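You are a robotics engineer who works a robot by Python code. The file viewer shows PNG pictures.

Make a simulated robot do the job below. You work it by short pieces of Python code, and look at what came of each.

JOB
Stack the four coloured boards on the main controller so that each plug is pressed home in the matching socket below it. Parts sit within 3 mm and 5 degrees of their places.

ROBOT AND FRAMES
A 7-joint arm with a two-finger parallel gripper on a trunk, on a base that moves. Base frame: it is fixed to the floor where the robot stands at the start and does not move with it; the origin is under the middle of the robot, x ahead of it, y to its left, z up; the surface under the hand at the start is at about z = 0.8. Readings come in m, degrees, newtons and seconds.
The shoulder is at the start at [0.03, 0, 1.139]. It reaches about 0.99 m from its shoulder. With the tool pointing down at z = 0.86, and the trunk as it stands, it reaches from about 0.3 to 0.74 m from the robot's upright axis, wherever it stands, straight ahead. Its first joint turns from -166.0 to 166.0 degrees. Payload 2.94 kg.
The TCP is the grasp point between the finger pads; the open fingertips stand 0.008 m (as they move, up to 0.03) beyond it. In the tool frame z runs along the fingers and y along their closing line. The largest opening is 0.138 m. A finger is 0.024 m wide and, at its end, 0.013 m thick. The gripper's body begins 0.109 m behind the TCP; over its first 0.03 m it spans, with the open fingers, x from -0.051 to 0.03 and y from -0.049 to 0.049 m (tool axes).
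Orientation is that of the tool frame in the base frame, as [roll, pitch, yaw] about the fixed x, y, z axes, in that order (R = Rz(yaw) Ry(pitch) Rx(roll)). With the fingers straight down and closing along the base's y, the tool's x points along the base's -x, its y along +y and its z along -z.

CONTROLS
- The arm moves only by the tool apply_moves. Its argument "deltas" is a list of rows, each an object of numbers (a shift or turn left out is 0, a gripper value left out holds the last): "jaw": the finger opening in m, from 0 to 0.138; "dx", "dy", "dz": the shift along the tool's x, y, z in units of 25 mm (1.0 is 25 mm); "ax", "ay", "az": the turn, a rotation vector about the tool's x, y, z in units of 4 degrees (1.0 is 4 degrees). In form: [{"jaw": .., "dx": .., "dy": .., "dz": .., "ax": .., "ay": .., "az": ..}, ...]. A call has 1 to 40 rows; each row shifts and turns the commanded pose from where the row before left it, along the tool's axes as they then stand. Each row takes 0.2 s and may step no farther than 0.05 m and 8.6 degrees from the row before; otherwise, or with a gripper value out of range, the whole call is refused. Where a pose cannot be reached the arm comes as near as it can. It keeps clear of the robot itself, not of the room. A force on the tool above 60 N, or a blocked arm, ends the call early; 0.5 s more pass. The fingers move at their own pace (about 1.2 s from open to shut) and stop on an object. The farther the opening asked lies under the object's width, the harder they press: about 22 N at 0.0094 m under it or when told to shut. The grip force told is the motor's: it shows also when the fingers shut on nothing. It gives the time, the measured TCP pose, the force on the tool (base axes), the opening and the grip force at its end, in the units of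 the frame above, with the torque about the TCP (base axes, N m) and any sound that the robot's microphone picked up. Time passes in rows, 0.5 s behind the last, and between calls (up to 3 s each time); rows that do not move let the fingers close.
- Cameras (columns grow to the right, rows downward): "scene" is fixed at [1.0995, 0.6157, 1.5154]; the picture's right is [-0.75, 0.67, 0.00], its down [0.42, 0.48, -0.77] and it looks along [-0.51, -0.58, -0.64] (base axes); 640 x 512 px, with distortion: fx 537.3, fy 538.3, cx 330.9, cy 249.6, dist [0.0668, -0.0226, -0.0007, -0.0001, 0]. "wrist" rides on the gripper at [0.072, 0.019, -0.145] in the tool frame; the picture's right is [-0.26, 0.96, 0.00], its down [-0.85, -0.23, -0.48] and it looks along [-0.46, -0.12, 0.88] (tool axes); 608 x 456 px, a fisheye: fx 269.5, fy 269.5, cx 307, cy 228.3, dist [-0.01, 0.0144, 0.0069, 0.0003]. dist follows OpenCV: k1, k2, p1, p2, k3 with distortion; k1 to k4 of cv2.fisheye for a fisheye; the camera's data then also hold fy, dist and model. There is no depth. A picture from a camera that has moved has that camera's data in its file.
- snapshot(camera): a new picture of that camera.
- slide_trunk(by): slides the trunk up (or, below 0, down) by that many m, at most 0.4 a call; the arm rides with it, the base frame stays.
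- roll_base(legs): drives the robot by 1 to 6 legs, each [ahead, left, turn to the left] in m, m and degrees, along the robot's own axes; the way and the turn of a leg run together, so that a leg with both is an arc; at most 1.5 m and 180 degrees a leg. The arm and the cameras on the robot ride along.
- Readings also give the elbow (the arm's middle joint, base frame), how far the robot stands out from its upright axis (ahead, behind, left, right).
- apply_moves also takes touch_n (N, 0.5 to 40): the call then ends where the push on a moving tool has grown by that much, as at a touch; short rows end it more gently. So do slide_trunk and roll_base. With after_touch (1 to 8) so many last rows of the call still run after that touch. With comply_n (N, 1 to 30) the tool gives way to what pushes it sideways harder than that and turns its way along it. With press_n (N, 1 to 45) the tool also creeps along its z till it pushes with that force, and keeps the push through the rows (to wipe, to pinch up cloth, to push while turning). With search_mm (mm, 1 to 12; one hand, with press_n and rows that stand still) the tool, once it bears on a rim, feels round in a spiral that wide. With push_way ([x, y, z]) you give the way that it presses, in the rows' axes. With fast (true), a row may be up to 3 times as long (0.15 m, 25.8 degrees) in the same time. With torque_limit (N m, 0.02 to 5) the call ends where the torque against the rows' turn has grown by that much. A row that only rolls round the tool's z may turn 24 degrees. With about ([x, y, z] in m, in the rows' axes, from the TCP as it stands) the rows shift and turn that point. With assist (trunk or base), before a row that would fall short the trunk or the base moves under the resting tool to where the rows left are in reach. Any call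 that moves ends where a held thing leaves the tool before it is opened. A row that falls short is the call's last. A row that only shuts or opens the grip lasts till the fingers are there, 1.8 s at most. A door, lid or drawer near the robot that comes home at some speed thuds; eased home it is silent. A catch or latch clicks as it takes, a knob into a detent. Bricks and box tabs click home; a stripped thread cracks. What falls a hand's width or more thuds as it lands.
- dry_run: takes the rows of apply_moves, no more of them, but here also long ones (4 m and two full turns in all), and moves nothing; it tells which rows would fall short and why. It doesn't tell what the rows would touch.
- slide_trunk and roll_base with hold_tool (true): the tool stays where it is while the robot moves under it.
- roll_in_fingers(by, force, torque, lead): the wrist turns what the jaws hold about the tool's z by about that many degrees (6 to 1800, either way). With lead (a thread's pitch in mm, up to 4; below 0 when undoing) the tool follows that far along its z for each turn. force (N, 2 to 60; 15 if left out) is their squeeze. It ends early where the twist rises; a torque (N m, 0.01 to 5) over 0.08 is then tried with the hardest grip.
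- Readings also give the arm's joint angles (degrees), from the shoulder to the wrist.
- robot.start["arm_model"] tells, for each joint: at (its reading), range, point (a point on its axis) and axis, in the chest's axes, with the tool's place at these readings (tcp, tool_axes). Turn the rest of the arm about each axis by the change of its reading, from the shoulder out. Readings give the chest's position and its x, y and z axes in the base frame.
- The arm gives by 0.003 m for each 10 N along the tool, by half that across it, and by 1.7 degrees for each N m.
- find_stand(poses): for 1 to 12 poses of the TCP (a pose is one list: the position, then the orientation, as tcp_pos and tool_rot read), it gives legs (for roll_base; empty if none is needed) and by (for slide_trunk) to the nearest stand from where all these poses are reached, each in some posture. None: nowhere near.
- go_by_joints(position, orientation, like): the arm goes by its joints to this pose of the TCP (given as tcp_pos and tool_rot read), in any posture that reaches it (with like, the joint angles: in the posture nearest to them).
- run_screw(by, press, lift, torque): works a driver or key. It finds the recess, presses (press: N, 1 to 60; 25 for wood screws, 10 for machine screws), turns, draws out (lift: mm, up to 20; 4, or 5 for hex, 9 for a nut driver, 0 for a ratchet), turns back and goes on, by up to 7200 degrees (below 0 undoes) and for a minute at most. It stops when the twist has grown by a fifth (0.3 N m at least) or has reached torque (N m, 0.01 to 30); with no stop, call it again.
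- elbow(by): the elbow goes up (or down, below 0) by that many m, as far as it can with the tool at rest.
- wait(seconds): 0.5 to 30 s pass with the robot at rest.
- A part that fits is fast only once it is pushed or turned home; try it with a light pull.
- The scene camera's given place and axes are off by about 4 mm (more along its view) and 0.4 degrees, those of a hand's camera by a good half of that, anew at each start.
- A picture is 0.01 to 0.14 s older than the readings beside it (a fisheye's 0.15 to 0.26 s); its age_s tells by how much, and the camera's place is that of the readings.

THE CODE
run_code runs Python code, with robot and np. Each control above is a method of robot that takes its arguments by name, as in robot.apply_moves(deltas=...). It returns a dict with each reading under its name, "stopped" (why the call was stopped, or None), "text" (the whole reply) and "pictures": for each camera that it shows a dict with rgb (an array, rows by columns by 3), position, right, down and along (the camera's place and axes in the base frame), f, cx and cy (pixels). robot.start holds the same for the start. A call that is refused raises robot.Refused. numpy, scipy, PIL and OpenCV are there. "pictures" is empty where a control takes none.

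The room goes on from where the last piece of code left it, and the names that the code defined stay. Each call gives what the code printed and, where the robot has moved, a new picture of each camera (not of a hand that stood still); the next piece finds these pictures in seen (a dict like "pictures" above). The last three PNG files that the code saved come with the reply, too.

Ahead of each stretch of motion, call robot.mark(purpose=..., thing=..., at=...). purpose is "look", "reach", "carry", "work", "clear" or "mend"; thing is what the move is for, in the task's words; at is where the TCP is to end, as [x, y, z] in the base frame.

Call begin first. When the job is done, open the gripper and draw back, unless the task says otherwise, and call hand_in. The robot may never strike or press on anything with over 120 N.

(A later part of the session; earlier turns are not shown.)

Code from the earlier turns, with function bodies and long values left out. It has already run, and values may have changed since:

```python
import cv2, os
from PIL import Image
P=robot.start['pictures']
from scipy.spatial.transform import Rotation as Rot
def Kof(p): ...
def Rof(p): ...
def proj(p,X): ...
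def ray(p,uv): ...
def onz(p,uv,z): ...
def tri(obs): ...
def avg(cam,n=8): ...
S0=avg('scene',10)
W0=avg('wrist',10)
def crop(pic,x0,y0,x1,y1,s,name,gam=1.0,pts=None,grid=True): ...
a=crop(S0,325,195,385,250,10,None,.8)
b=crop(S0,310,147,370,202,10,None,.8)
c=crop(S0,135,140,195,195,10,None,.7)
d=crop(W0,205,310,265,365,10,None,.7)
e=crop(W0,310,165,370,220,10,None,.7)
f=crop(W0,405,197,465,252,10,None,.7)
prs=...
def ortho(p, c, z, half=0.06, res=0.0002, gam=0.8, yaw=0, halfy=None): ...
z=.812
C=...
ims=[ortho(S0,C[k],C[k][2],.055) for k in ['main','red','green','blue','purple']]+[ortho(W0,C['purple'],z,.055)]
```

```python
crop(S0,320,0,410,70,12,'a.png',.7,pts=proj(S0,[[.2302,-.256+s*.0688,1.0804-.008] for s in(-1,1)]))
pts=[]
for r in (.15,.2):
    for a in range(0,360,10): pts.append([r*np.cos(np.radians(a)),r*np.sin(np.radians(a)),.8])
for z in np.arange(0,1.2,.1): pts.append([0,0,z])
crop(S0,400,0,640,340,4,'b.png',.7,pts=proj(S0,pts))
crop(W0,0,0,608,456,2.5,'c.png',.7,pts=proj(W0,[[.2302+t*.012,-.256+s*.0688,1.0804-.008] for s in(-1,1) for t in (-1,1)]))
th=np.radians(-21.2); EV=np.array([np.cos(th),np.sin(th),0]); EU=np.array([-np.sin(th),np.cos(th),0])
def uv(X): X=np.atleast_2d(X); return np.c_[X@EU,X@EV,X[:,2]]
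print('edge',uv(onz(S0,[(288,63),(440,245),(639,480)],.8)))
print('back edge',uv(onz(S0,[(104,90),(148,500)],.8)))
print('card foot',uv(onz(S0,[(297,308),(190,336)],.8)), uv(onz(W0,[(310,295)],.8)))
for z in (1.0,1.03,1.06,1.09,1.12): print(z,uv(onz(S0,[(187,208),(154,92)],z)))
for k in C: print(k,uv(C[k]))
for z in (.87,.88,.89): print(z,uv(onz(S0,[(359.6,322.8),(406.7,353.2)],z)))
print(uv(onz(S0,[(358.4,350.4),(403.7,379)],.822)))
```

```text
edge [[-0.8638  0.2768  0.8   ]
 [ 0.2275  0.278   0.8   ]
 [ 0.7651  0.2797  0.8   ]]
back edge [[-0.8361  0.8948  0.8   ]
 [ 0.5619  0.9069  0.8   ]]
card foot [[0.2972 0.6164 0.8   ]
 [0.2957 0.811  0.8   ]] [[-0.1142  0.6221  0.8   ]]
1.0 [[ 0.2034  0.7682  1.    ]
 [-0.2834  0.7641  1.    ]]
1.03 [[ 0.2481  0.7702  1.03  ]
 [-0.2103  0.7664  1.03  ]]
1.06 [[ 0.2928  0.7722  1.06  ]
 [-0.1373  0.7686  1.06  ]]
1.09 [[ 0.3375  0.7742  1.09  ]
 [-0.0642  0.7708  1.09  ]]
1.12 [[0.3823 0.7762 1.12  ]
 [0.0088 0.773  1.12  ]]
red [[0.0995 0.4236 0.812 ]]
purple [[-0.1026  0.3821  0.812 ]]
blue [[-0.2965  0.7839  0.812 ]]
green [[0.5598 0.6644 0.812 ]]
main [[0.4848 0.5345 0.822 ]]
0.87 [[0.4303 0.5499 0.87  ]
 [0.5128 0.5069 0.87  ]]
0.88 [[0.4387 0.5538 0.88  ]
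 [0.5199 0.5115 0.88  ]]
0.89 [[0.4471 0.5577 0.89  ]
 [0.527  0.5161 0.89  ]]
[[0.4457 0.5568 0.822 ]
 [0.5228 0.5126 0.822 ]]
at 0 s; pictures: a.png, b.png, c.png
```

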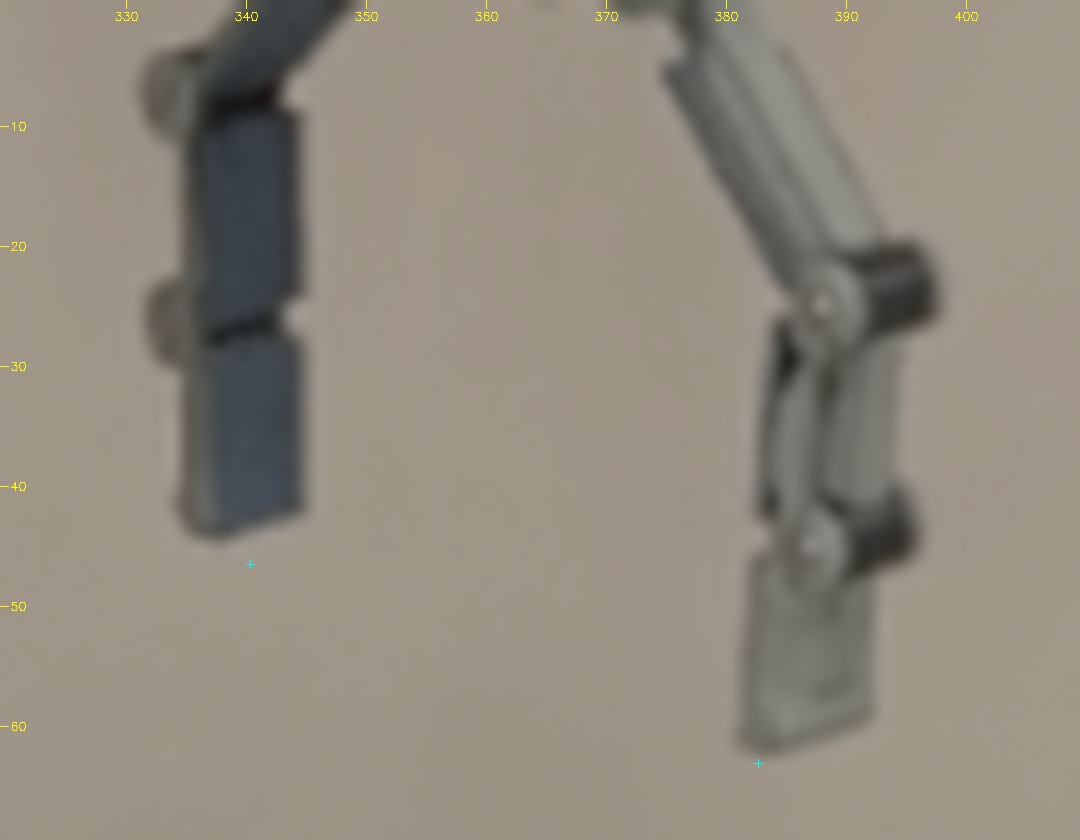

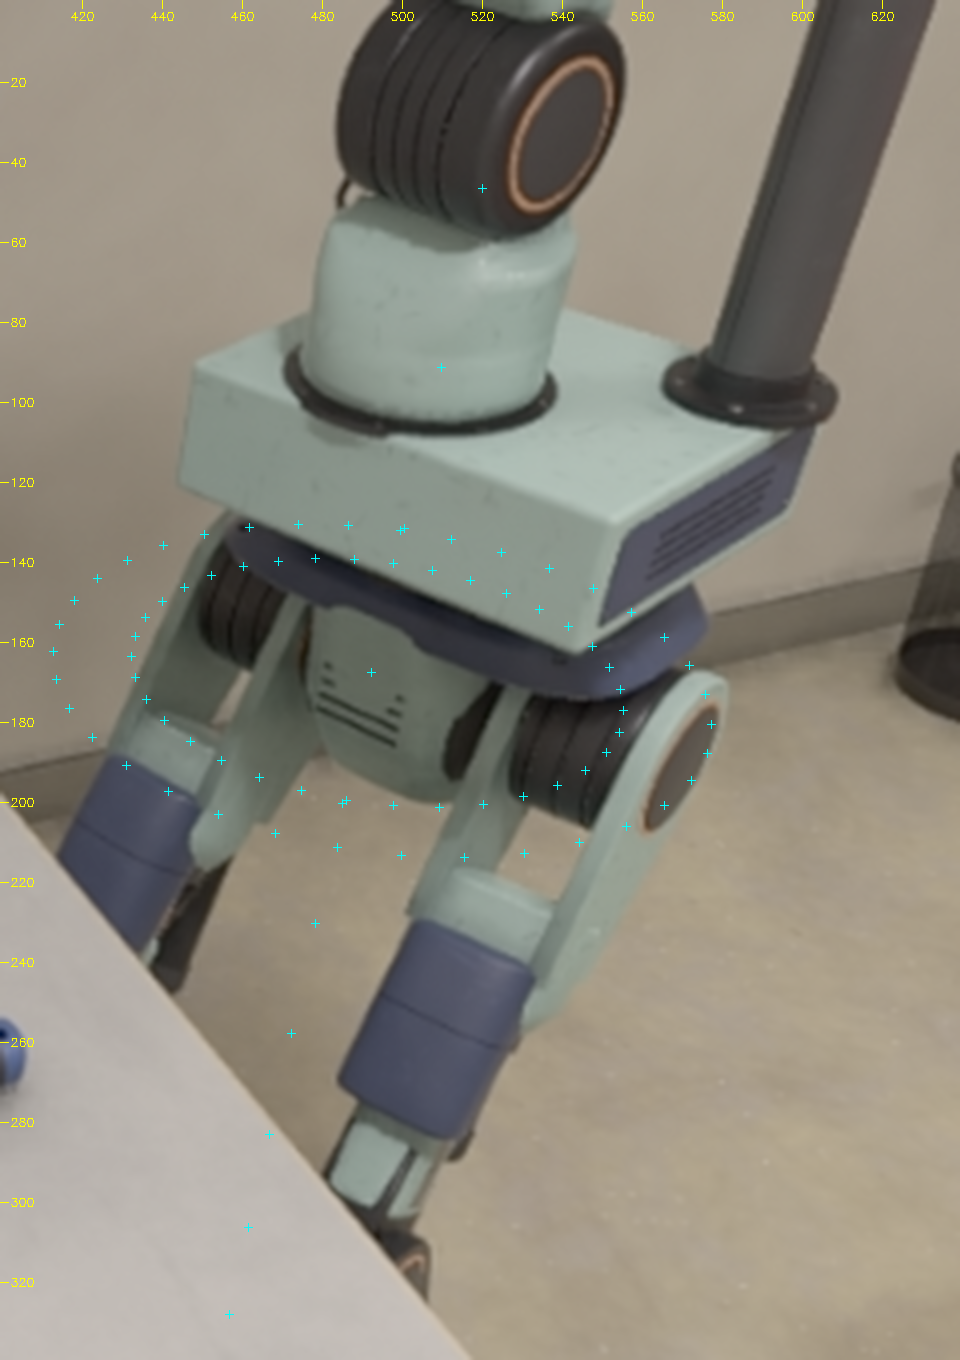

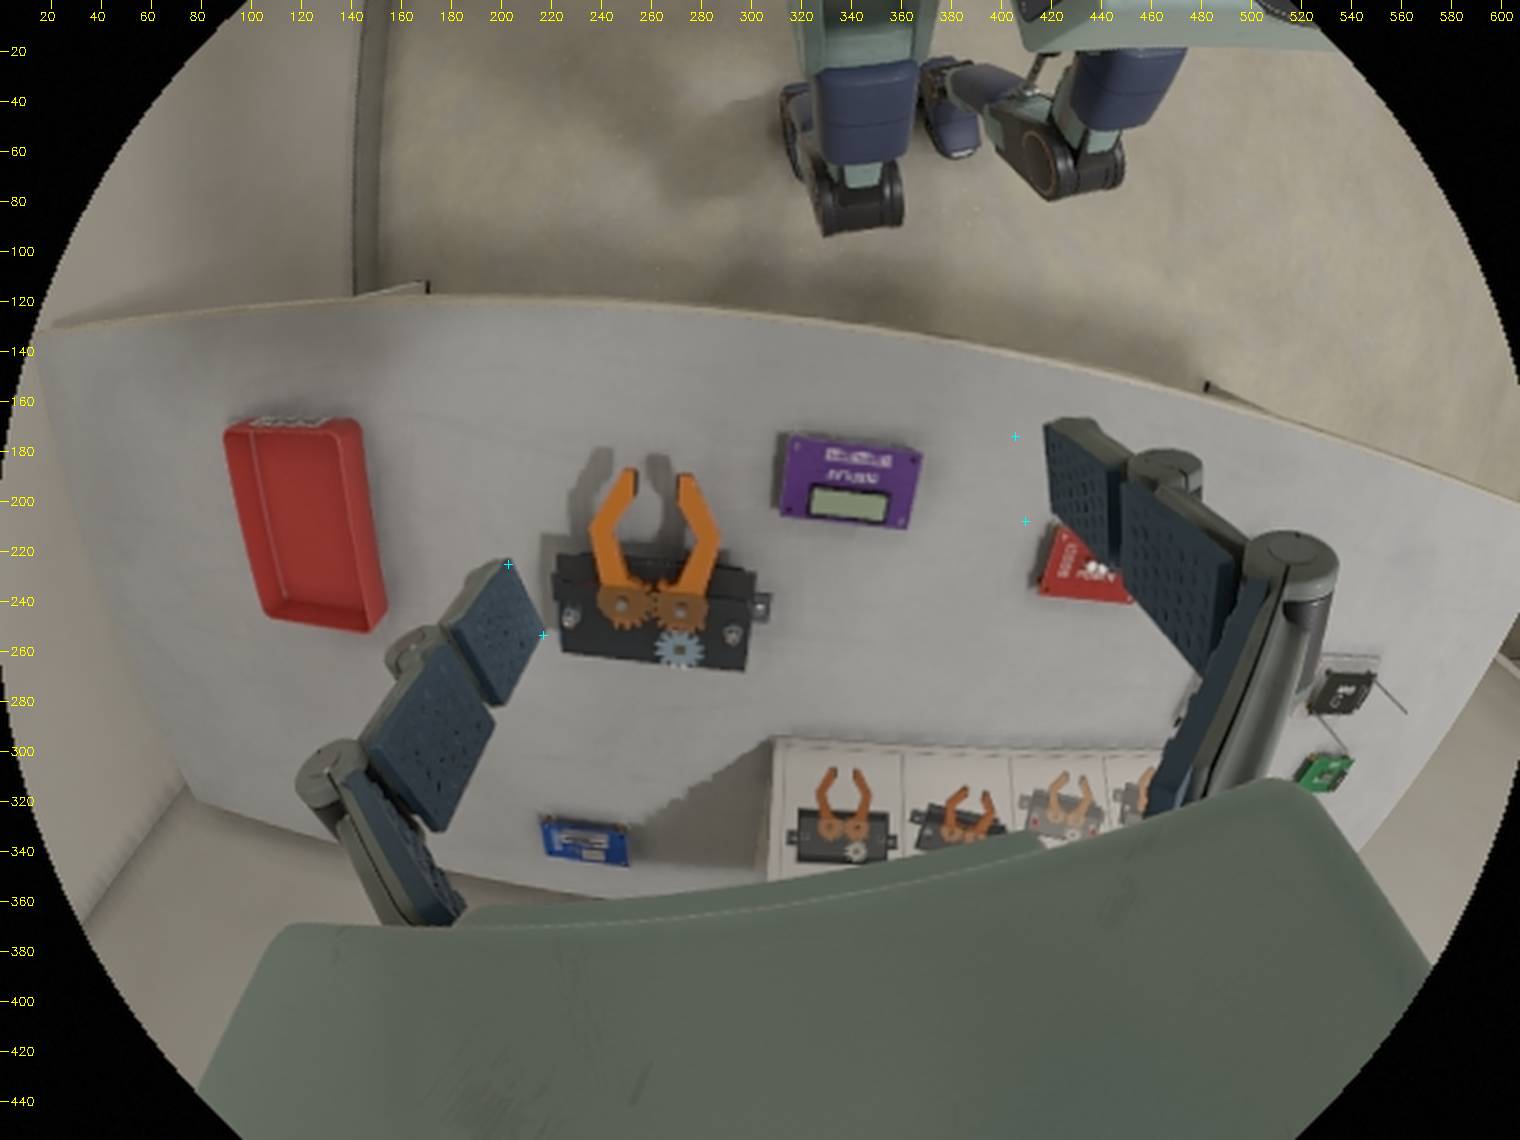

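```python
print('edge wrist',uv(onz(W0,[(200,117.5),(300,123),(400,138),(500,164)],.803)))
print('legs',uv(onz(W0,[(170,114),(482,154)],0.)))
def W(u,v,z): return u*EU+v*EV+np.array([0,0,z])
def pose(u,v,z,yaw): return list(W(u,v,z))+[180,0,yaw]
for name,ps in {'A':[pose(.1,.424,.83,158.8),pose(.485,.534,.93,-21.2),pose(.56,.664,.83,-27)],'B':[pose(-.296,.784,.83,158.8),pose(-.296,.784,.93,158.8)]}.items():
    r=robot.find_stand(poses=ps); print(name,{k:v for k,v in r.items() if k!='pictures'})
```

```text
edge wrist [[-0.3307  0.2763  0.803 ]
 [-0.1678  0.2775  0.803 ]
 [-0.0048  0.2786  0.803 ]
 [ 0.2164  0.2819  0.803 ]]
legs [[-0.8124  0.3399  0.    ]
 [ 0.7832  0.3494  0.    ]]
A {'stopped': None, 'text': 'legs: [[0.225, 0.3, 0.0]]\nby: 0.0', 'legs': [[0.225, 0.3, 0.0]], 'by': 0.0}
B {'stopped': None, 'text': 'legs: [[0.3, -0.225, 0.0]]\nby: -0.3', 'legs': [[0.3, -0.225, 0.0]], 'by': -0.3}
at 0 s; pictures: scene, wrist
```

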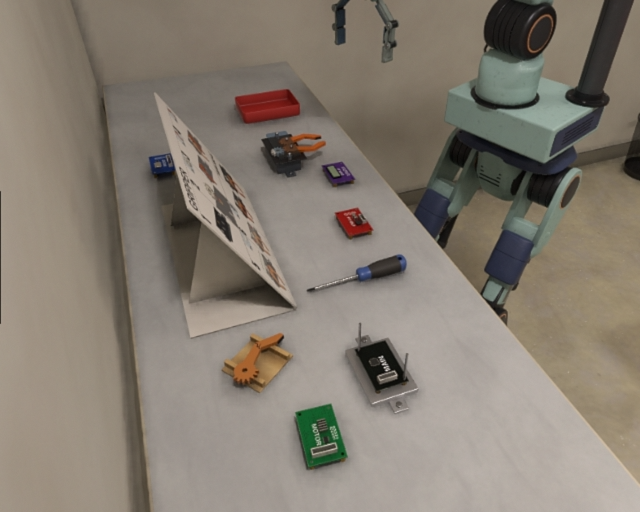

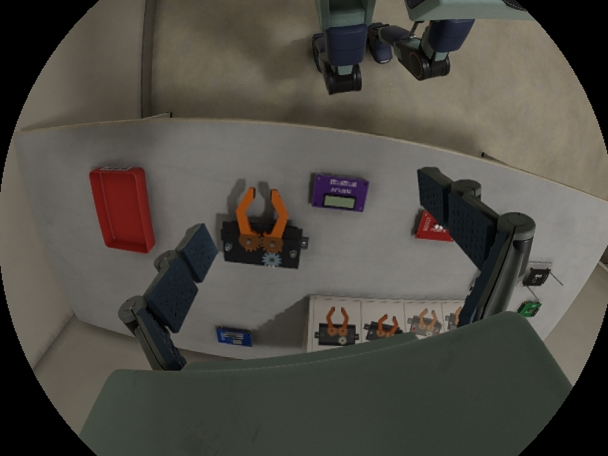

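```python
from scipy.spatial.transform import Slerp
from scipy.interpolate import PchipInterpolator
def Rd(yaw): return Rot.from_euler('xyz',[180,0,yaw],degrees=True)
def show(r):
    print({k:v for k,v in r.items() if k not in('pictures','text','chest axes','stands out')})
def rows_from(p0,R0,poses,jaws=None):
    rows=[];p=np.array(p0,float);R=R0
    for i,(q,Q) in enumerate(poses):
        d=R.inv().apply(np.array(q)-p)/.025; a=np.degrees((R.inv()*Q).as_rotvec())/4
        row=dict(dx=d[0],dy=d[1],dz=d[2],ax=a[0],ay=a[1],az=a[2]); row={k:float(v) for k,v in row.items()}
        if jaws is not None and jaws[i] is not None: row['jaw']=float(jaws[i])
        rows.append(row);p=np.array(q);R=Q
    return rows
def path(pts,yaws,step=.04,astep=8.0,blend=.04,nmin=3):
    """smooth path through via points (corners blended), eased in and out. returns [(pos,yaw)]"""
    P=np.c_[np.array(pts,float),np.array(yaws,float)*step/astep]
    nrm=lambda d: np.maximum(np.linalg.norm(d[...,:3],axis=-1),abs(d[...,3]))
    D=[P[0]]
    for i in range(1,len(P)-1):
        a=P[i-1]-P[i];b=P[i+1]-P[i];la,lb=nrm(a),nrm(b)
        A=P[i]+a*min(blend/la,.5);B=P[i]+b*min(blend/lb,.5)
        for t in np.linspace(0,1,12): D.append((1-t)**2*A+2*t*(1-t)*P[i]+t*t*B)
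    D.append(P[-1]);D=np.array(D)
    s=np.r_[0,np.cumsum(nrm(np.diff(D,axis=0)))];L=s[-1]
    n=nmin
    while True:
        k=np.arange(n); w=np.minimum(np.minimum((k+.8)/2.5,(n-k-.4)/3.),1.); st=w/w.sum()*L
        if st.max()<=step: break
        n+=1
    ss=np.cumsum(st)
    Q=np.array([np.interp(ss,s,D[:,j]) for j in range(4)]).T
    return [(q[:3],q[3]*astep/step) for q in Q]
p0=np.array(robot.start['tcp_pos'])
for d in (.68,.70,.72,.735):
    rows=rows_from(p0,Rd(180),[((d,0,.96),Rd(180)),((d,0,.825),Rd(180))])
    print(d,robot.dry_run(deltas=rows)['text'])
for d in (.6,.66,.7,.72): print(d,robot.find_stand(poses=[[d,0,.83,180,0,180]])['text'])
```

```text
0.68 every row is in reach
0.7 every row is in reach
0.72 every row is in reach
0.735 every row is in reach
0.6 legs: []
by: 0.0
0.66 legs: [[0.075, 0.0, 0.0]]
by: 0.0
0.7 legs: [[0.15, 0.075, 0.0]]
by: 0.0
0.72 legs: [[0.15, 0.075, 0.0]]
by: 0.0
at 0 s; pictures: scene, wrist
```

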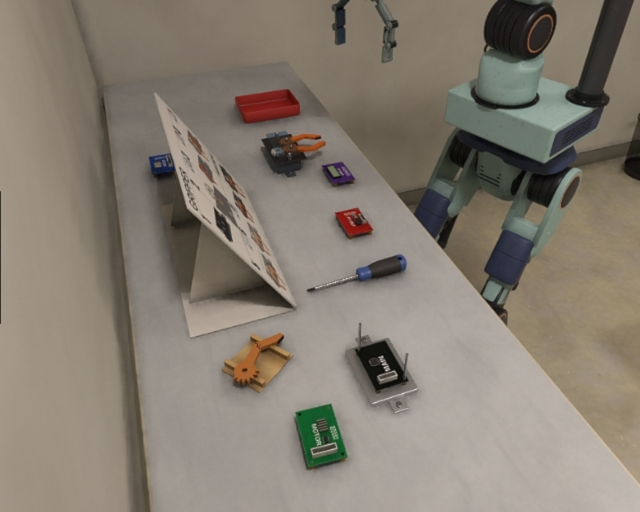

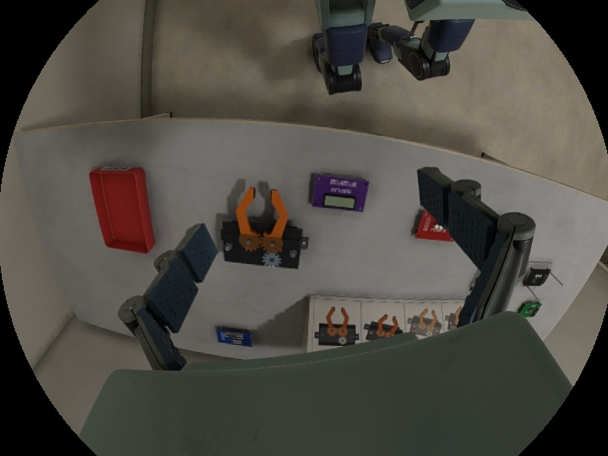

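```python
def leg_to(st,xy,head):
    x,y,h=st; h=np.radians(h); d=np.array(xy[:2])-[x,y]
    d=np.array([[np.cos(h),np.sin(h)],[-np.sin(h),np.cos(h)]])@d
    t=np.radians(head)-h
    V=np.eye(2) if abs(t)<1e-6 else np.array([[np.sin(t),-(1-np.cos(t))],[1-np.cos(t),np.sin(t)]])/t
    a=np.linalg.solve(V,d); return [float(a[0]),float(a[1]),float(np.degrees(t))]
leg=leg_to(robot.start['robot x, y, heading'],W(.31,.06,0),-21.2); print(leg)
robot.mark(purpose='reach',thing='red board',at=[float(x) for x in W(.104,.427,.825)])
r=robot.roll_base(legs=[leg]); show(r); print(r['chest axes'])
print(uv(np.array(r['tcp_pos'])),uv(np.array(r['robot x, y, heading'])))
V=[dict(r=robot.start,S=S0,W=W0)]
def look(r,n=8):
    V.append(dict(r={k:v for k,v in r.items() if k!='pictures'},S=avg('scene',n),W=avg('wrist',n))); return V[-1]
v=look(r)
for v in V:
    R=Rot.from_euler('xyz',v['r']['tool_rot'],degrees=True)
    print(R.inv().apply(v['W']['position']-v['r']['tcp_pos']),R.inv().apply(Rof(v['W'])))
```

```text
[0.11810185524998097, 0.29524883209438907, -21.400000000000002]
{'stopped': None, 'clock': 3.0, 'tcp_pos': [0.2943, -0.0563, 1.0808], 'tool_rot': [-179.9, 0.0, 159.3], 'contact_force': [-0.3, 0.2, 0.6], 'moment': [-0.01, 0.01, 0.01], 'finger_gap': 0.1376, 'grip_force': 0.0, 'joint angles': [6.5, -6.3, -42.7, 125.1, -5.0, 59.6, -46.5], 'elbow': [0.1706, 0.2393, 1.5], 'trunk travel left (down, up)': [-0.359, 0.094], 'robot x, y, heading': [0.1683, 0.2603, -20.8], 'chest position': [0.1682, 0.2643, 1.1396]}
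[[0.9358, -0.3525, -0.0002], [0.3525, 0.9358, -0.0004], [0.0004, 0.0003, 1.0]]
[[0.0539 0.2947 1.0808]] [[  0.3035   0.0628 -20.8   ]]
[ 0.072   0.0213 -0.1471] [[-0.262   0.9651  0.0001]
 [-0.8491 -0.2305 -0.4752]
 [-0.4586 -0.1246  0.8799]]
[ 0.073   0.0194 -0.1446] [[-0.2622  0.965  -0.0006]
 [-0.8486 -0.2309 -0.4761]
 [-0.4596 -0.1243  0.8794]]
at 3 s; pictures: scene, wrist
```

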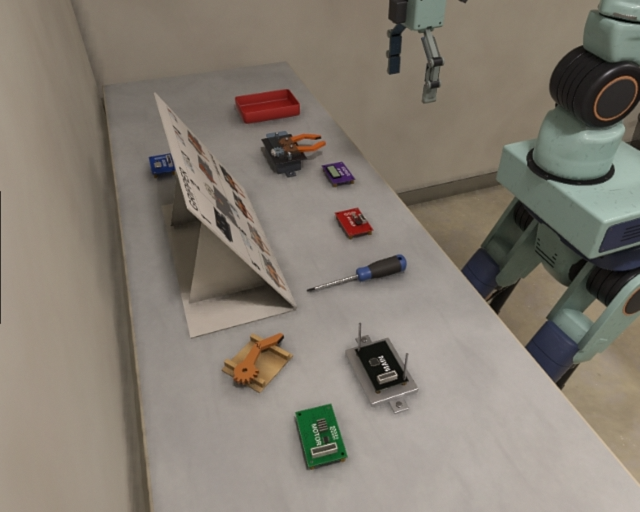

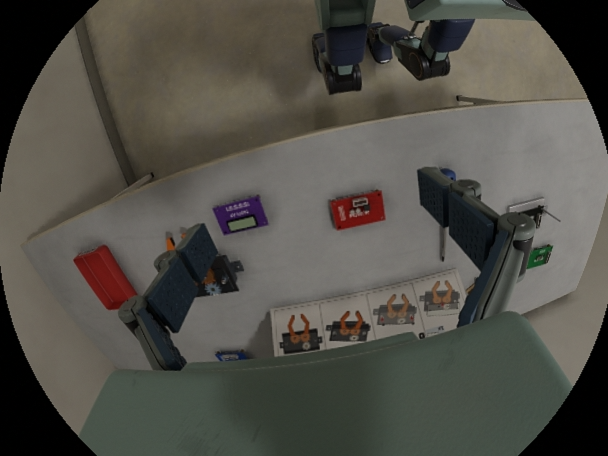

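```python
print(V[-1]['W']['position'],seen['wrist']['position'])
r=robot.wait(seconds=.5); show(r)
V.pop(); v=look(r)
R=Rot.from_euler('xyz',v['r']['tool_rot'],degrees=True)
print(v['W']['position'],R.inv().apply(v['W']['position']-v['r']['tcp_pos']),R.inv().apply(Rof(v['W'])))
c=W(.104,.426,.815)
ims=[ortho(p,c,.815,.04,.00015,yaw=-21.2,halfy=.06) for p in (v['W'],W0,S0)]+[ortho(S0,C['main'],.822,.04,.00015,yaw=-21.2,halfy=.06)]
Image.fromarray(np.vstack([np.hstack(ims[:2]),np.hstack(ims[2:])])).save('a.png')
crop(v['W'],320,180,400,240,14,'b.png',.8)
```

```text
[ 0.233  -0.0121  1.2254] [ 0.233  -0.0121  1.2254]
{'stopped': None, 'clock': 3.5, 'tcp_pos': [0.293, -0.0554, 1.081], 'tool_rot': [180.0, 0.0, 159.4], 'contact_force': [-0.1, -1.1, 0.7], 'mean force': [0.15, -0.43, 0.18], 'moment': [0.03, -0.01, -0.02], 'finger_gap': 0.1376, 'grip_force': 0.1, 'joint angles': [6.5, -6.3, -42.7, 125.1, -5.0, 59.7, -46.6], 'elbow': [0.1706, 0.2393, 1.5], 'trunk travel left (down, up)': [-0.359, 0.094], 'robot x, y, heading': [0.1679, 0.2599, -20.8], 'chest position': [0.1672, 0.264, 1.1391]}
[ 0.2324 -0.0124  1.2254] [ 0.0719  0.0189 -0.1444] [[-0.2622  0.965   0.001 ]
 [-0.8487 -0.2301 -0.4762]
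 [-0.4593 -0.1256  0.8794]]
at 4 s; pictures: scene, wrist, a.png, b.png
```

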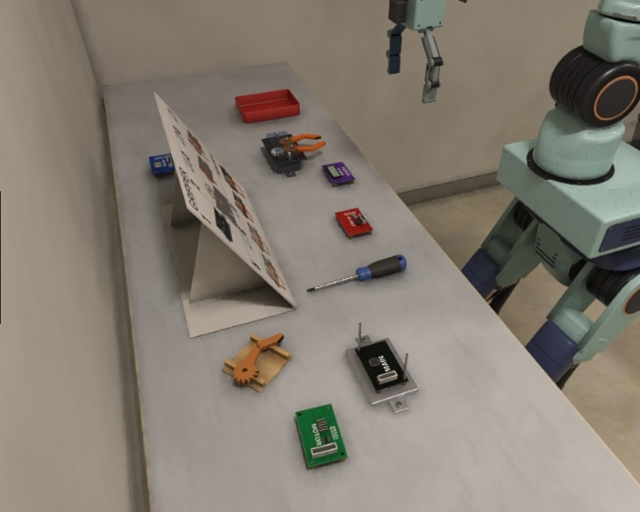

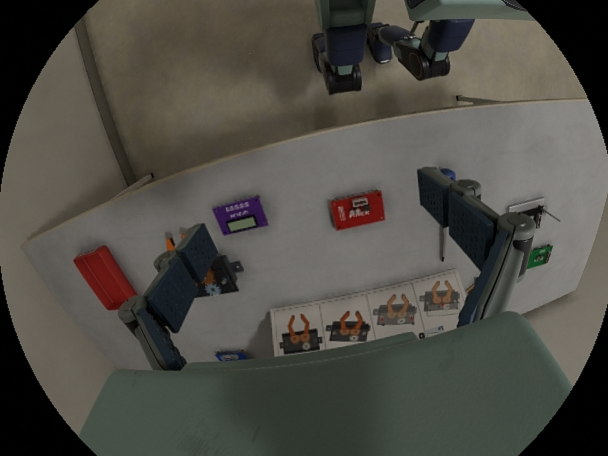

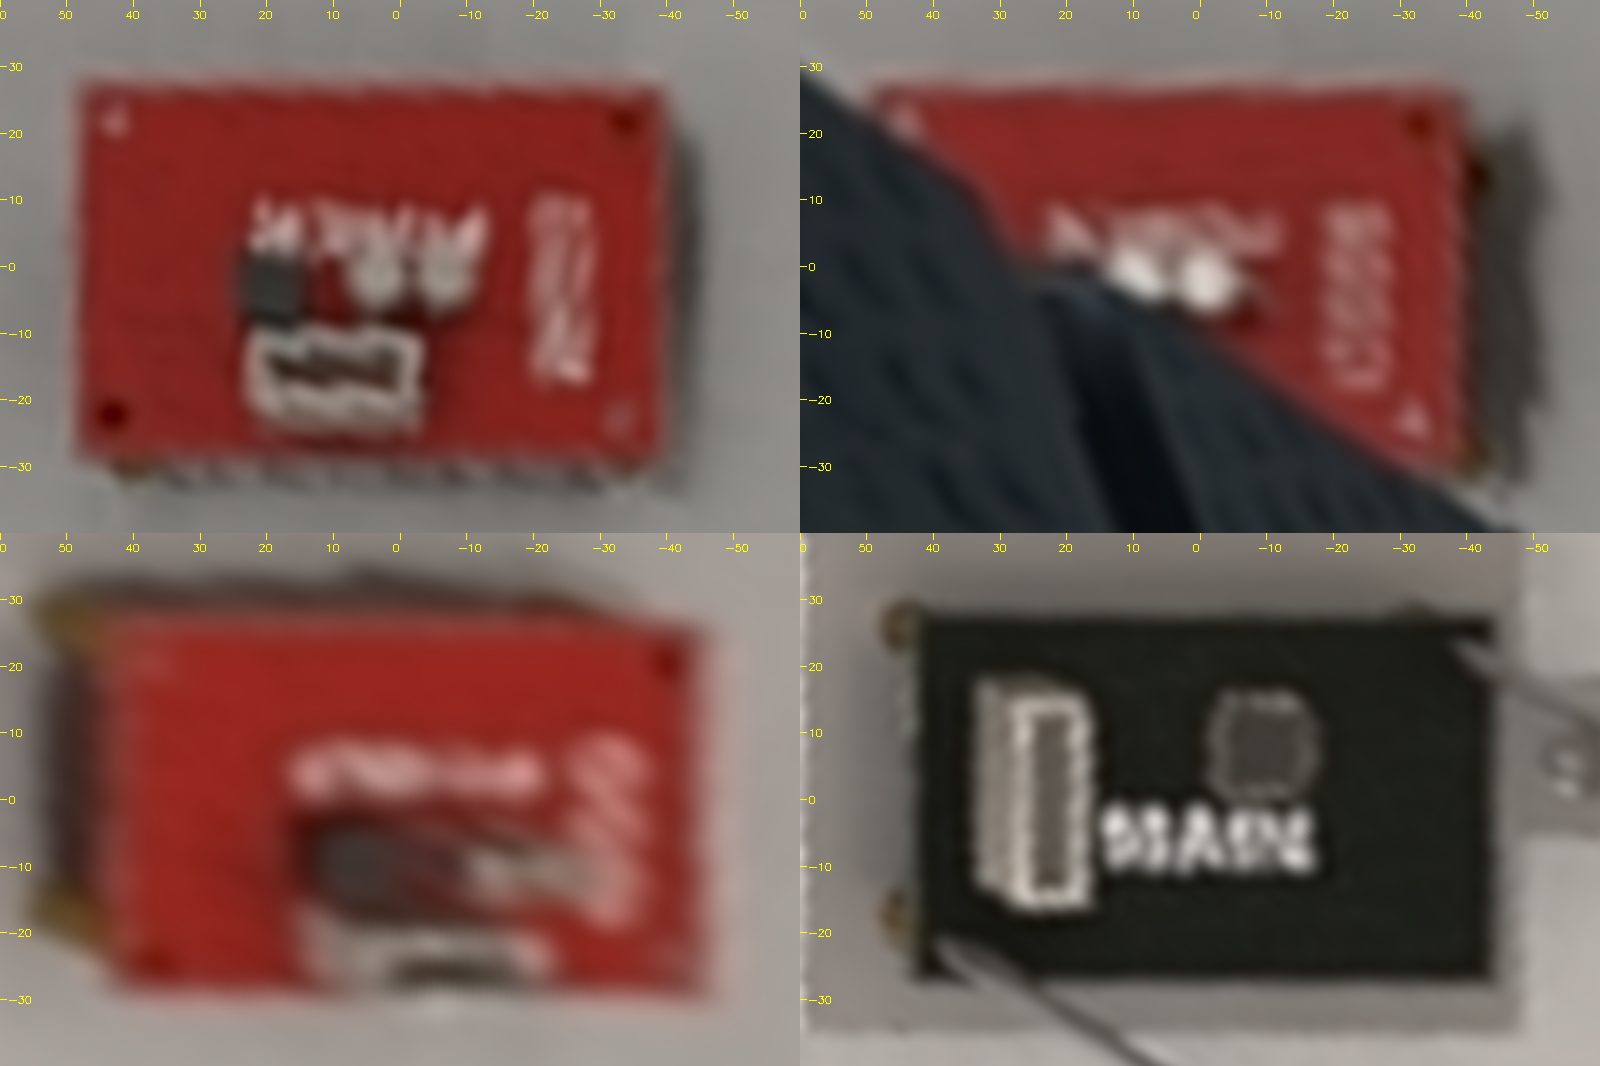

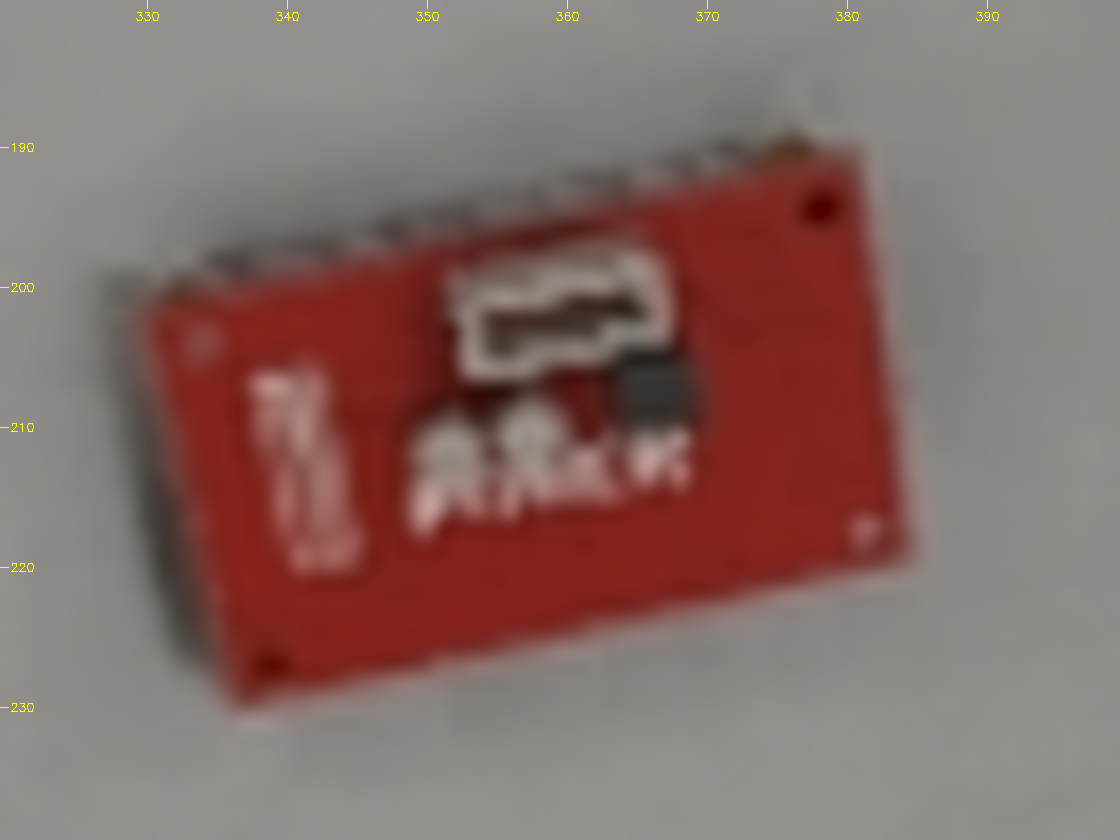

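```python
cur=dict(p=np.array([.2934,-.0558,1.0806]),yaw=159.35,jaw=.138)
def go(pts,yaws=None,jaw=None,jaw_at=0.,step=.04,astep=8.,blend=.04,nmin=3,dry=False,tail=0,**kw):
    pts=[cur['p']]+[np.array(p,float) for p in pts]
    if yaws is None: yaws=[cur['yaw']]*(len(pts)-1)
    pl=path(pts,[cur['yaw']]+list(yaws),step,astep,blend,nmin)
    pl+= [pl[-1]]*tail
    jaws=[None]*len(pl)
    if jaw is not None: jaws[min(int(jaw_at*len(pl)),len(pl)-1)]=jaw
    rows=rows_from(cur['p'],Rd(cur['yaw']),[(p,Rd(y)) for p,y in pl],jaws)
    if dry:
        print(len(rows),robot.dry_run(deltas=rows)['text']); return pl
    r=robot.apply_moves(deltas=rows,**kw)
    if r['stopped'] is None: cur['p']=pl[-1][0].copy(); cur['yaw']=pl[-1][1]
    else: cur['p']=np.array(r['tcp_pos'])
    if jaw is not None: cur['jaw']=jaw
    show(r); print('rows',len(rows),'cmd',uv(cur['p']),cur['yaw'],'meas',uv(np.array(r['tcp_pos'])))
    return r
def mark(purpose,thing,p): robot.mark(purpose=purpose,thing=thing,at=[round(float(x),4) for x in p])
mark('reach','red board',W(.108,.4255,.826))
go([W(.108,.4255,.93),W(.108,.4255,.865)],[158.8,158.8],jaw=.106,dry=True)
r=go([W(.108,.4255,.93),W(.108,.4255,.865)],[158.8,158.8],jaw=.106)
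v=look(r)
crop(v['W'],180,130,460,310,5,'a.png',.8)
crop(v['S'],300,110,430,250,8,'b.png',.8)
```

```text
10 every row is in reach
{'stopped': None, 'clock': 5.9, 'tcp_pos': [0.4361, -0.0525, 0.8646], 'tool_rot': [-179.9, 0.1, 158.9], 'contact_force': [0.5, 0.5, 0.1], 'moment': [-0.01, 0.02, 0.05], 'finger_gap': 0.106, 'grip_force': 0.1, 'joint angles': [10.3, 31.5, -24.0, 125.0, 26.5, 28.3, -54.2], 'elbow': [0.3737, 0.1313, 1.431], "joints allow a turn about the tool's z of": [260.0, -200.0], 'trunk travel left (down, up)': [-0.359, 0.094], 'robot x, y, heading': [0.168, 0.26, -20.8], 'chest position': [0.1673, 0.2642, 1.1391]}
rows 10 cmd [[0.108  0.4255 0.865 ]] 158.8 meas [[0.1088 0.4256 0.8646]]
at 6 s; pictures: scene, wrist, a.png, b.png
```

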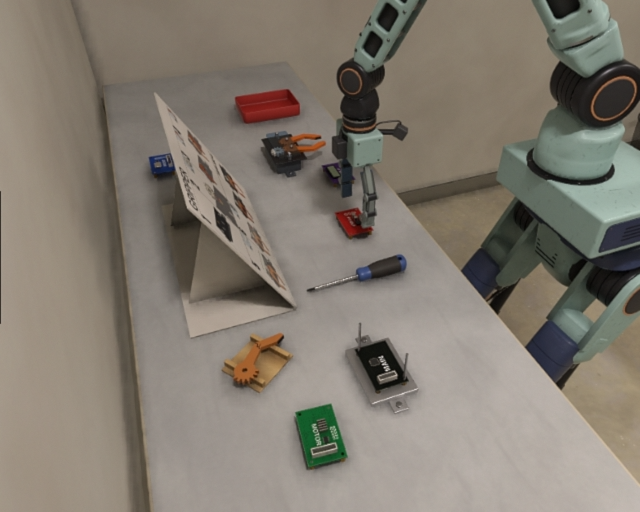

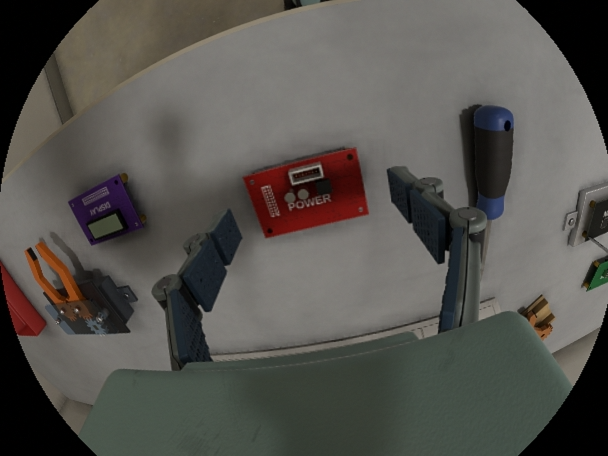

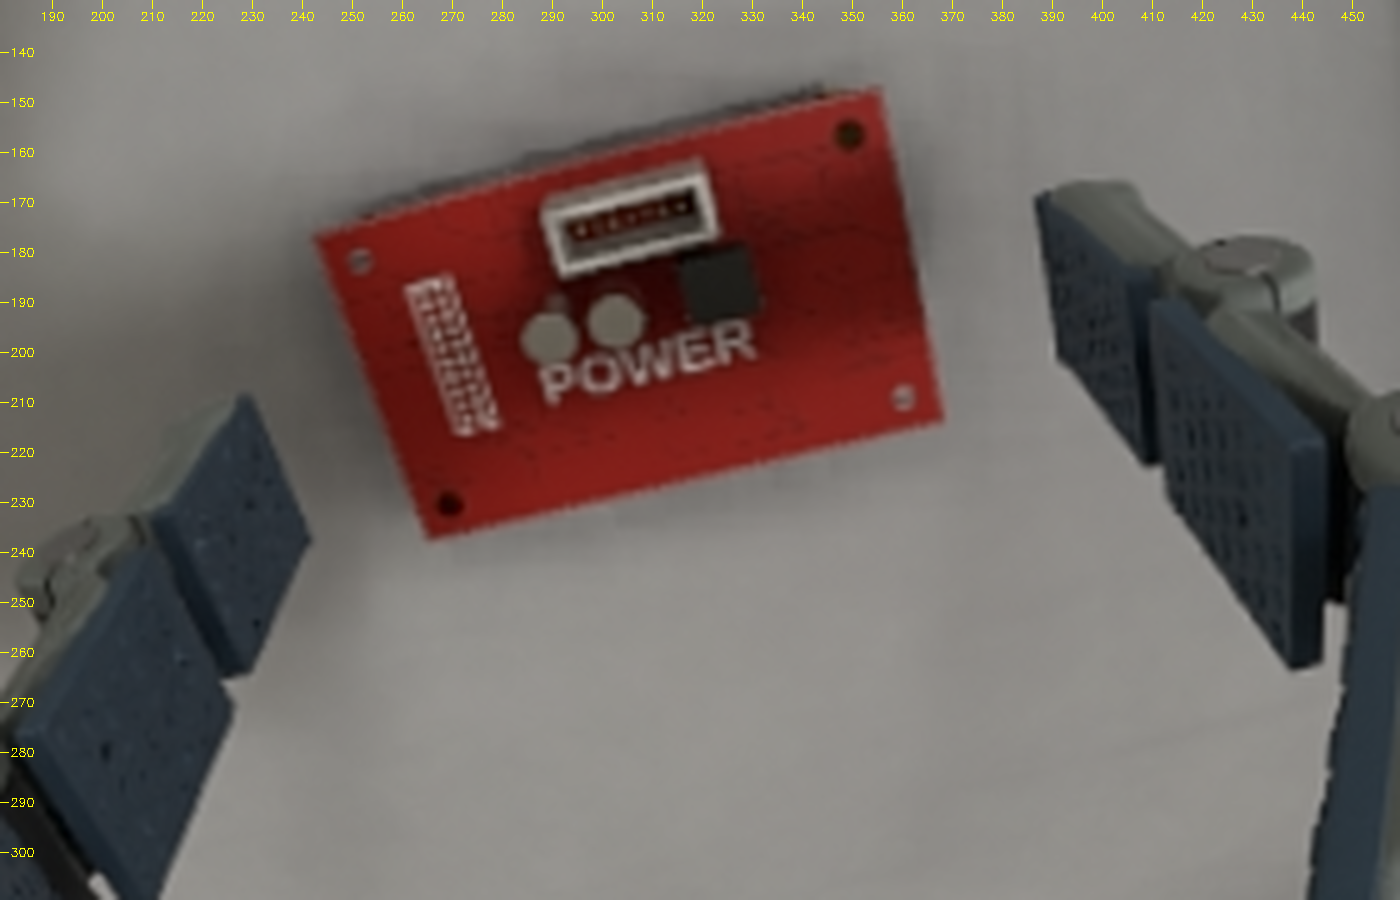

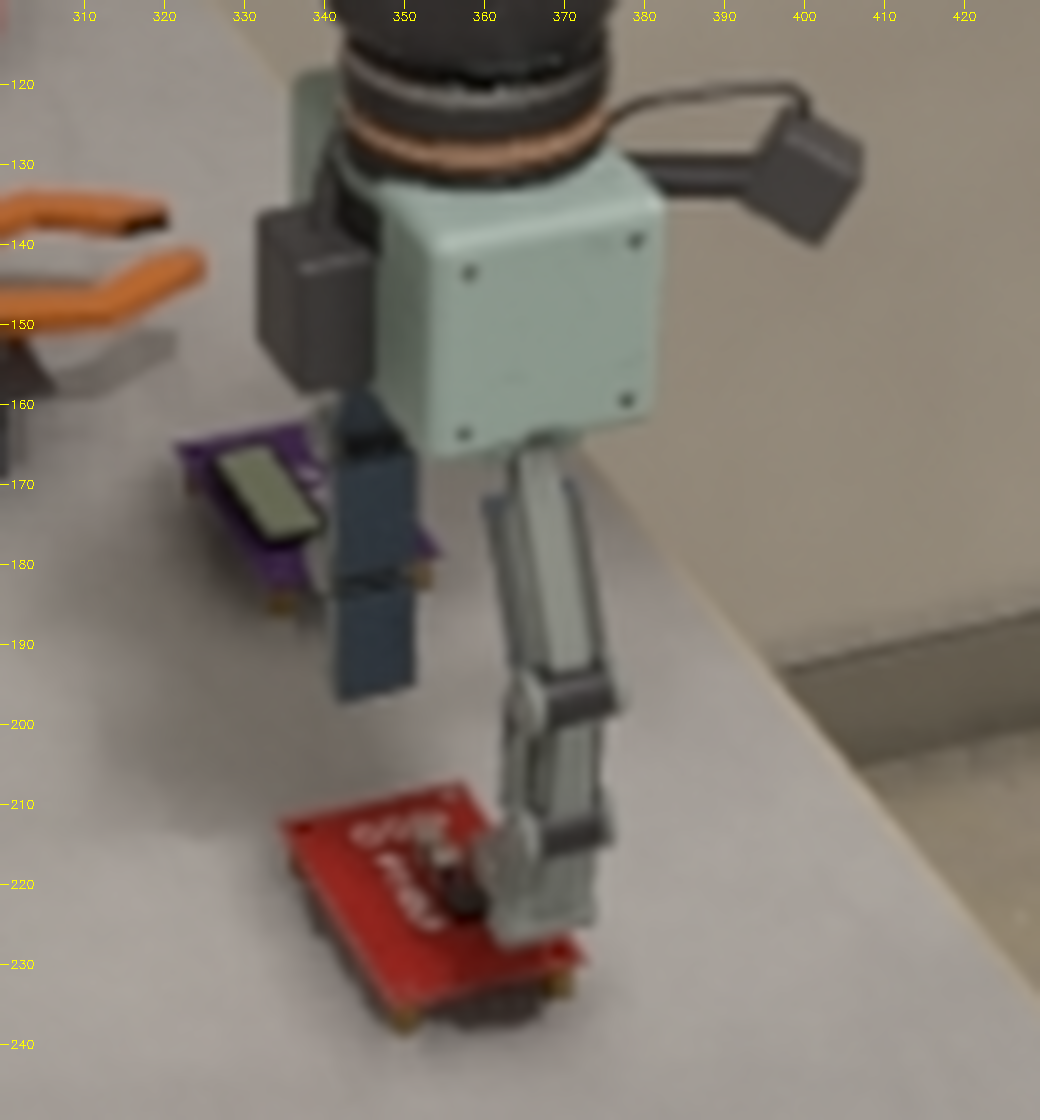

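```python
def tiles(items,h=12,s=16,gam=.7,name='a.png',ncol=4,marks=True):
    T=[]
    for p,(u,v_) in items:
        x0,y0=int(round(u))-h,int(round(v_))-h
        a=crop(p,x0,y0,x0+2*h,y0+2*h,s,None,gam,pts=[(u,v_)] if marks else None,grid=False)
        b=np.zeros((2*h*s,2*h*s,3),np.uint8); b[:a.shape[0],:a.shape[1]]=a[:2*h*s,:2*h*s]
        cv2.putText(b,'%.1f,%.1f'%(u,v_),(4,14),0,.45,(255,255,0),1); b[-1]=0;b[:,-1]=0;T.append(b)
    while len(T)%ncol: T.append(T[0]*0)
    Image.fromarray(np.vstack([np.hstack(T[i:i+ncol]) for i in range(0,len(T),ncol)])).save(name)
from scipy.optimize import least_squares
from scipy.ndimage import map_coordinates
def blob(p,c,rad,sign=-1):
    Y=p['flt']@[.299,.587,.114]; c=np.array(c,float)
    for it in range(8):
        g=np.arange(-rad,rad+.01,.25);A,B=np.meshgrid(g,g);rr=np.hypot(A,B)
        I=map_coordinates(Y,[c[1]+B,c[0]+A],order=1)
        bg=np.median(I[(rr>rad*.85)&(rr<=rad)]);w=sign*(I-bg)*(rr<=rad);w=np.clip(w-.3*w.max(),0,.35*w.max())
        c+=[(w*A).sum()/w.sum(),(w*B).sum()/w.sum()]
    return c
w0,w1,w2=[V[i]['W'] for i in range(3)]
it=[(w2,(228.6,208.2)),(w2,(242,237.5)),(w2,(386.5,169.3)),(w2,(391,201.3)),(w1,(203,223)),(w1,(217.3,251.5)),(w1,(416.8,170)),(w1,(419.5,202)),
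(V[2]['S'],(341.8,197.3)),(V[1]['S'],(390,74)),(S0,(337.5,44.5)),(w2,(242,177)),
(w2,blob(w2,(349.3,156.4),5)),(w2,blob(w2,(269.5,230.3),4.5)),(w2,blob(w2,(251.5,182),4,1)),(w2,blob(w2,(360,209),4,1))]
tiles(it)
crop(w2,55,160,160,255,10,'b.png',.7)
a=crop(w1,495,185,575,280,9,None,.7);b=crop(w0,500,235,580,330,9,None,.7)
Image.fromarray(np.hstack([a,b])).save('c.png')
```

```text
at 6 s; pictures: a.png, b.png, c.png
```

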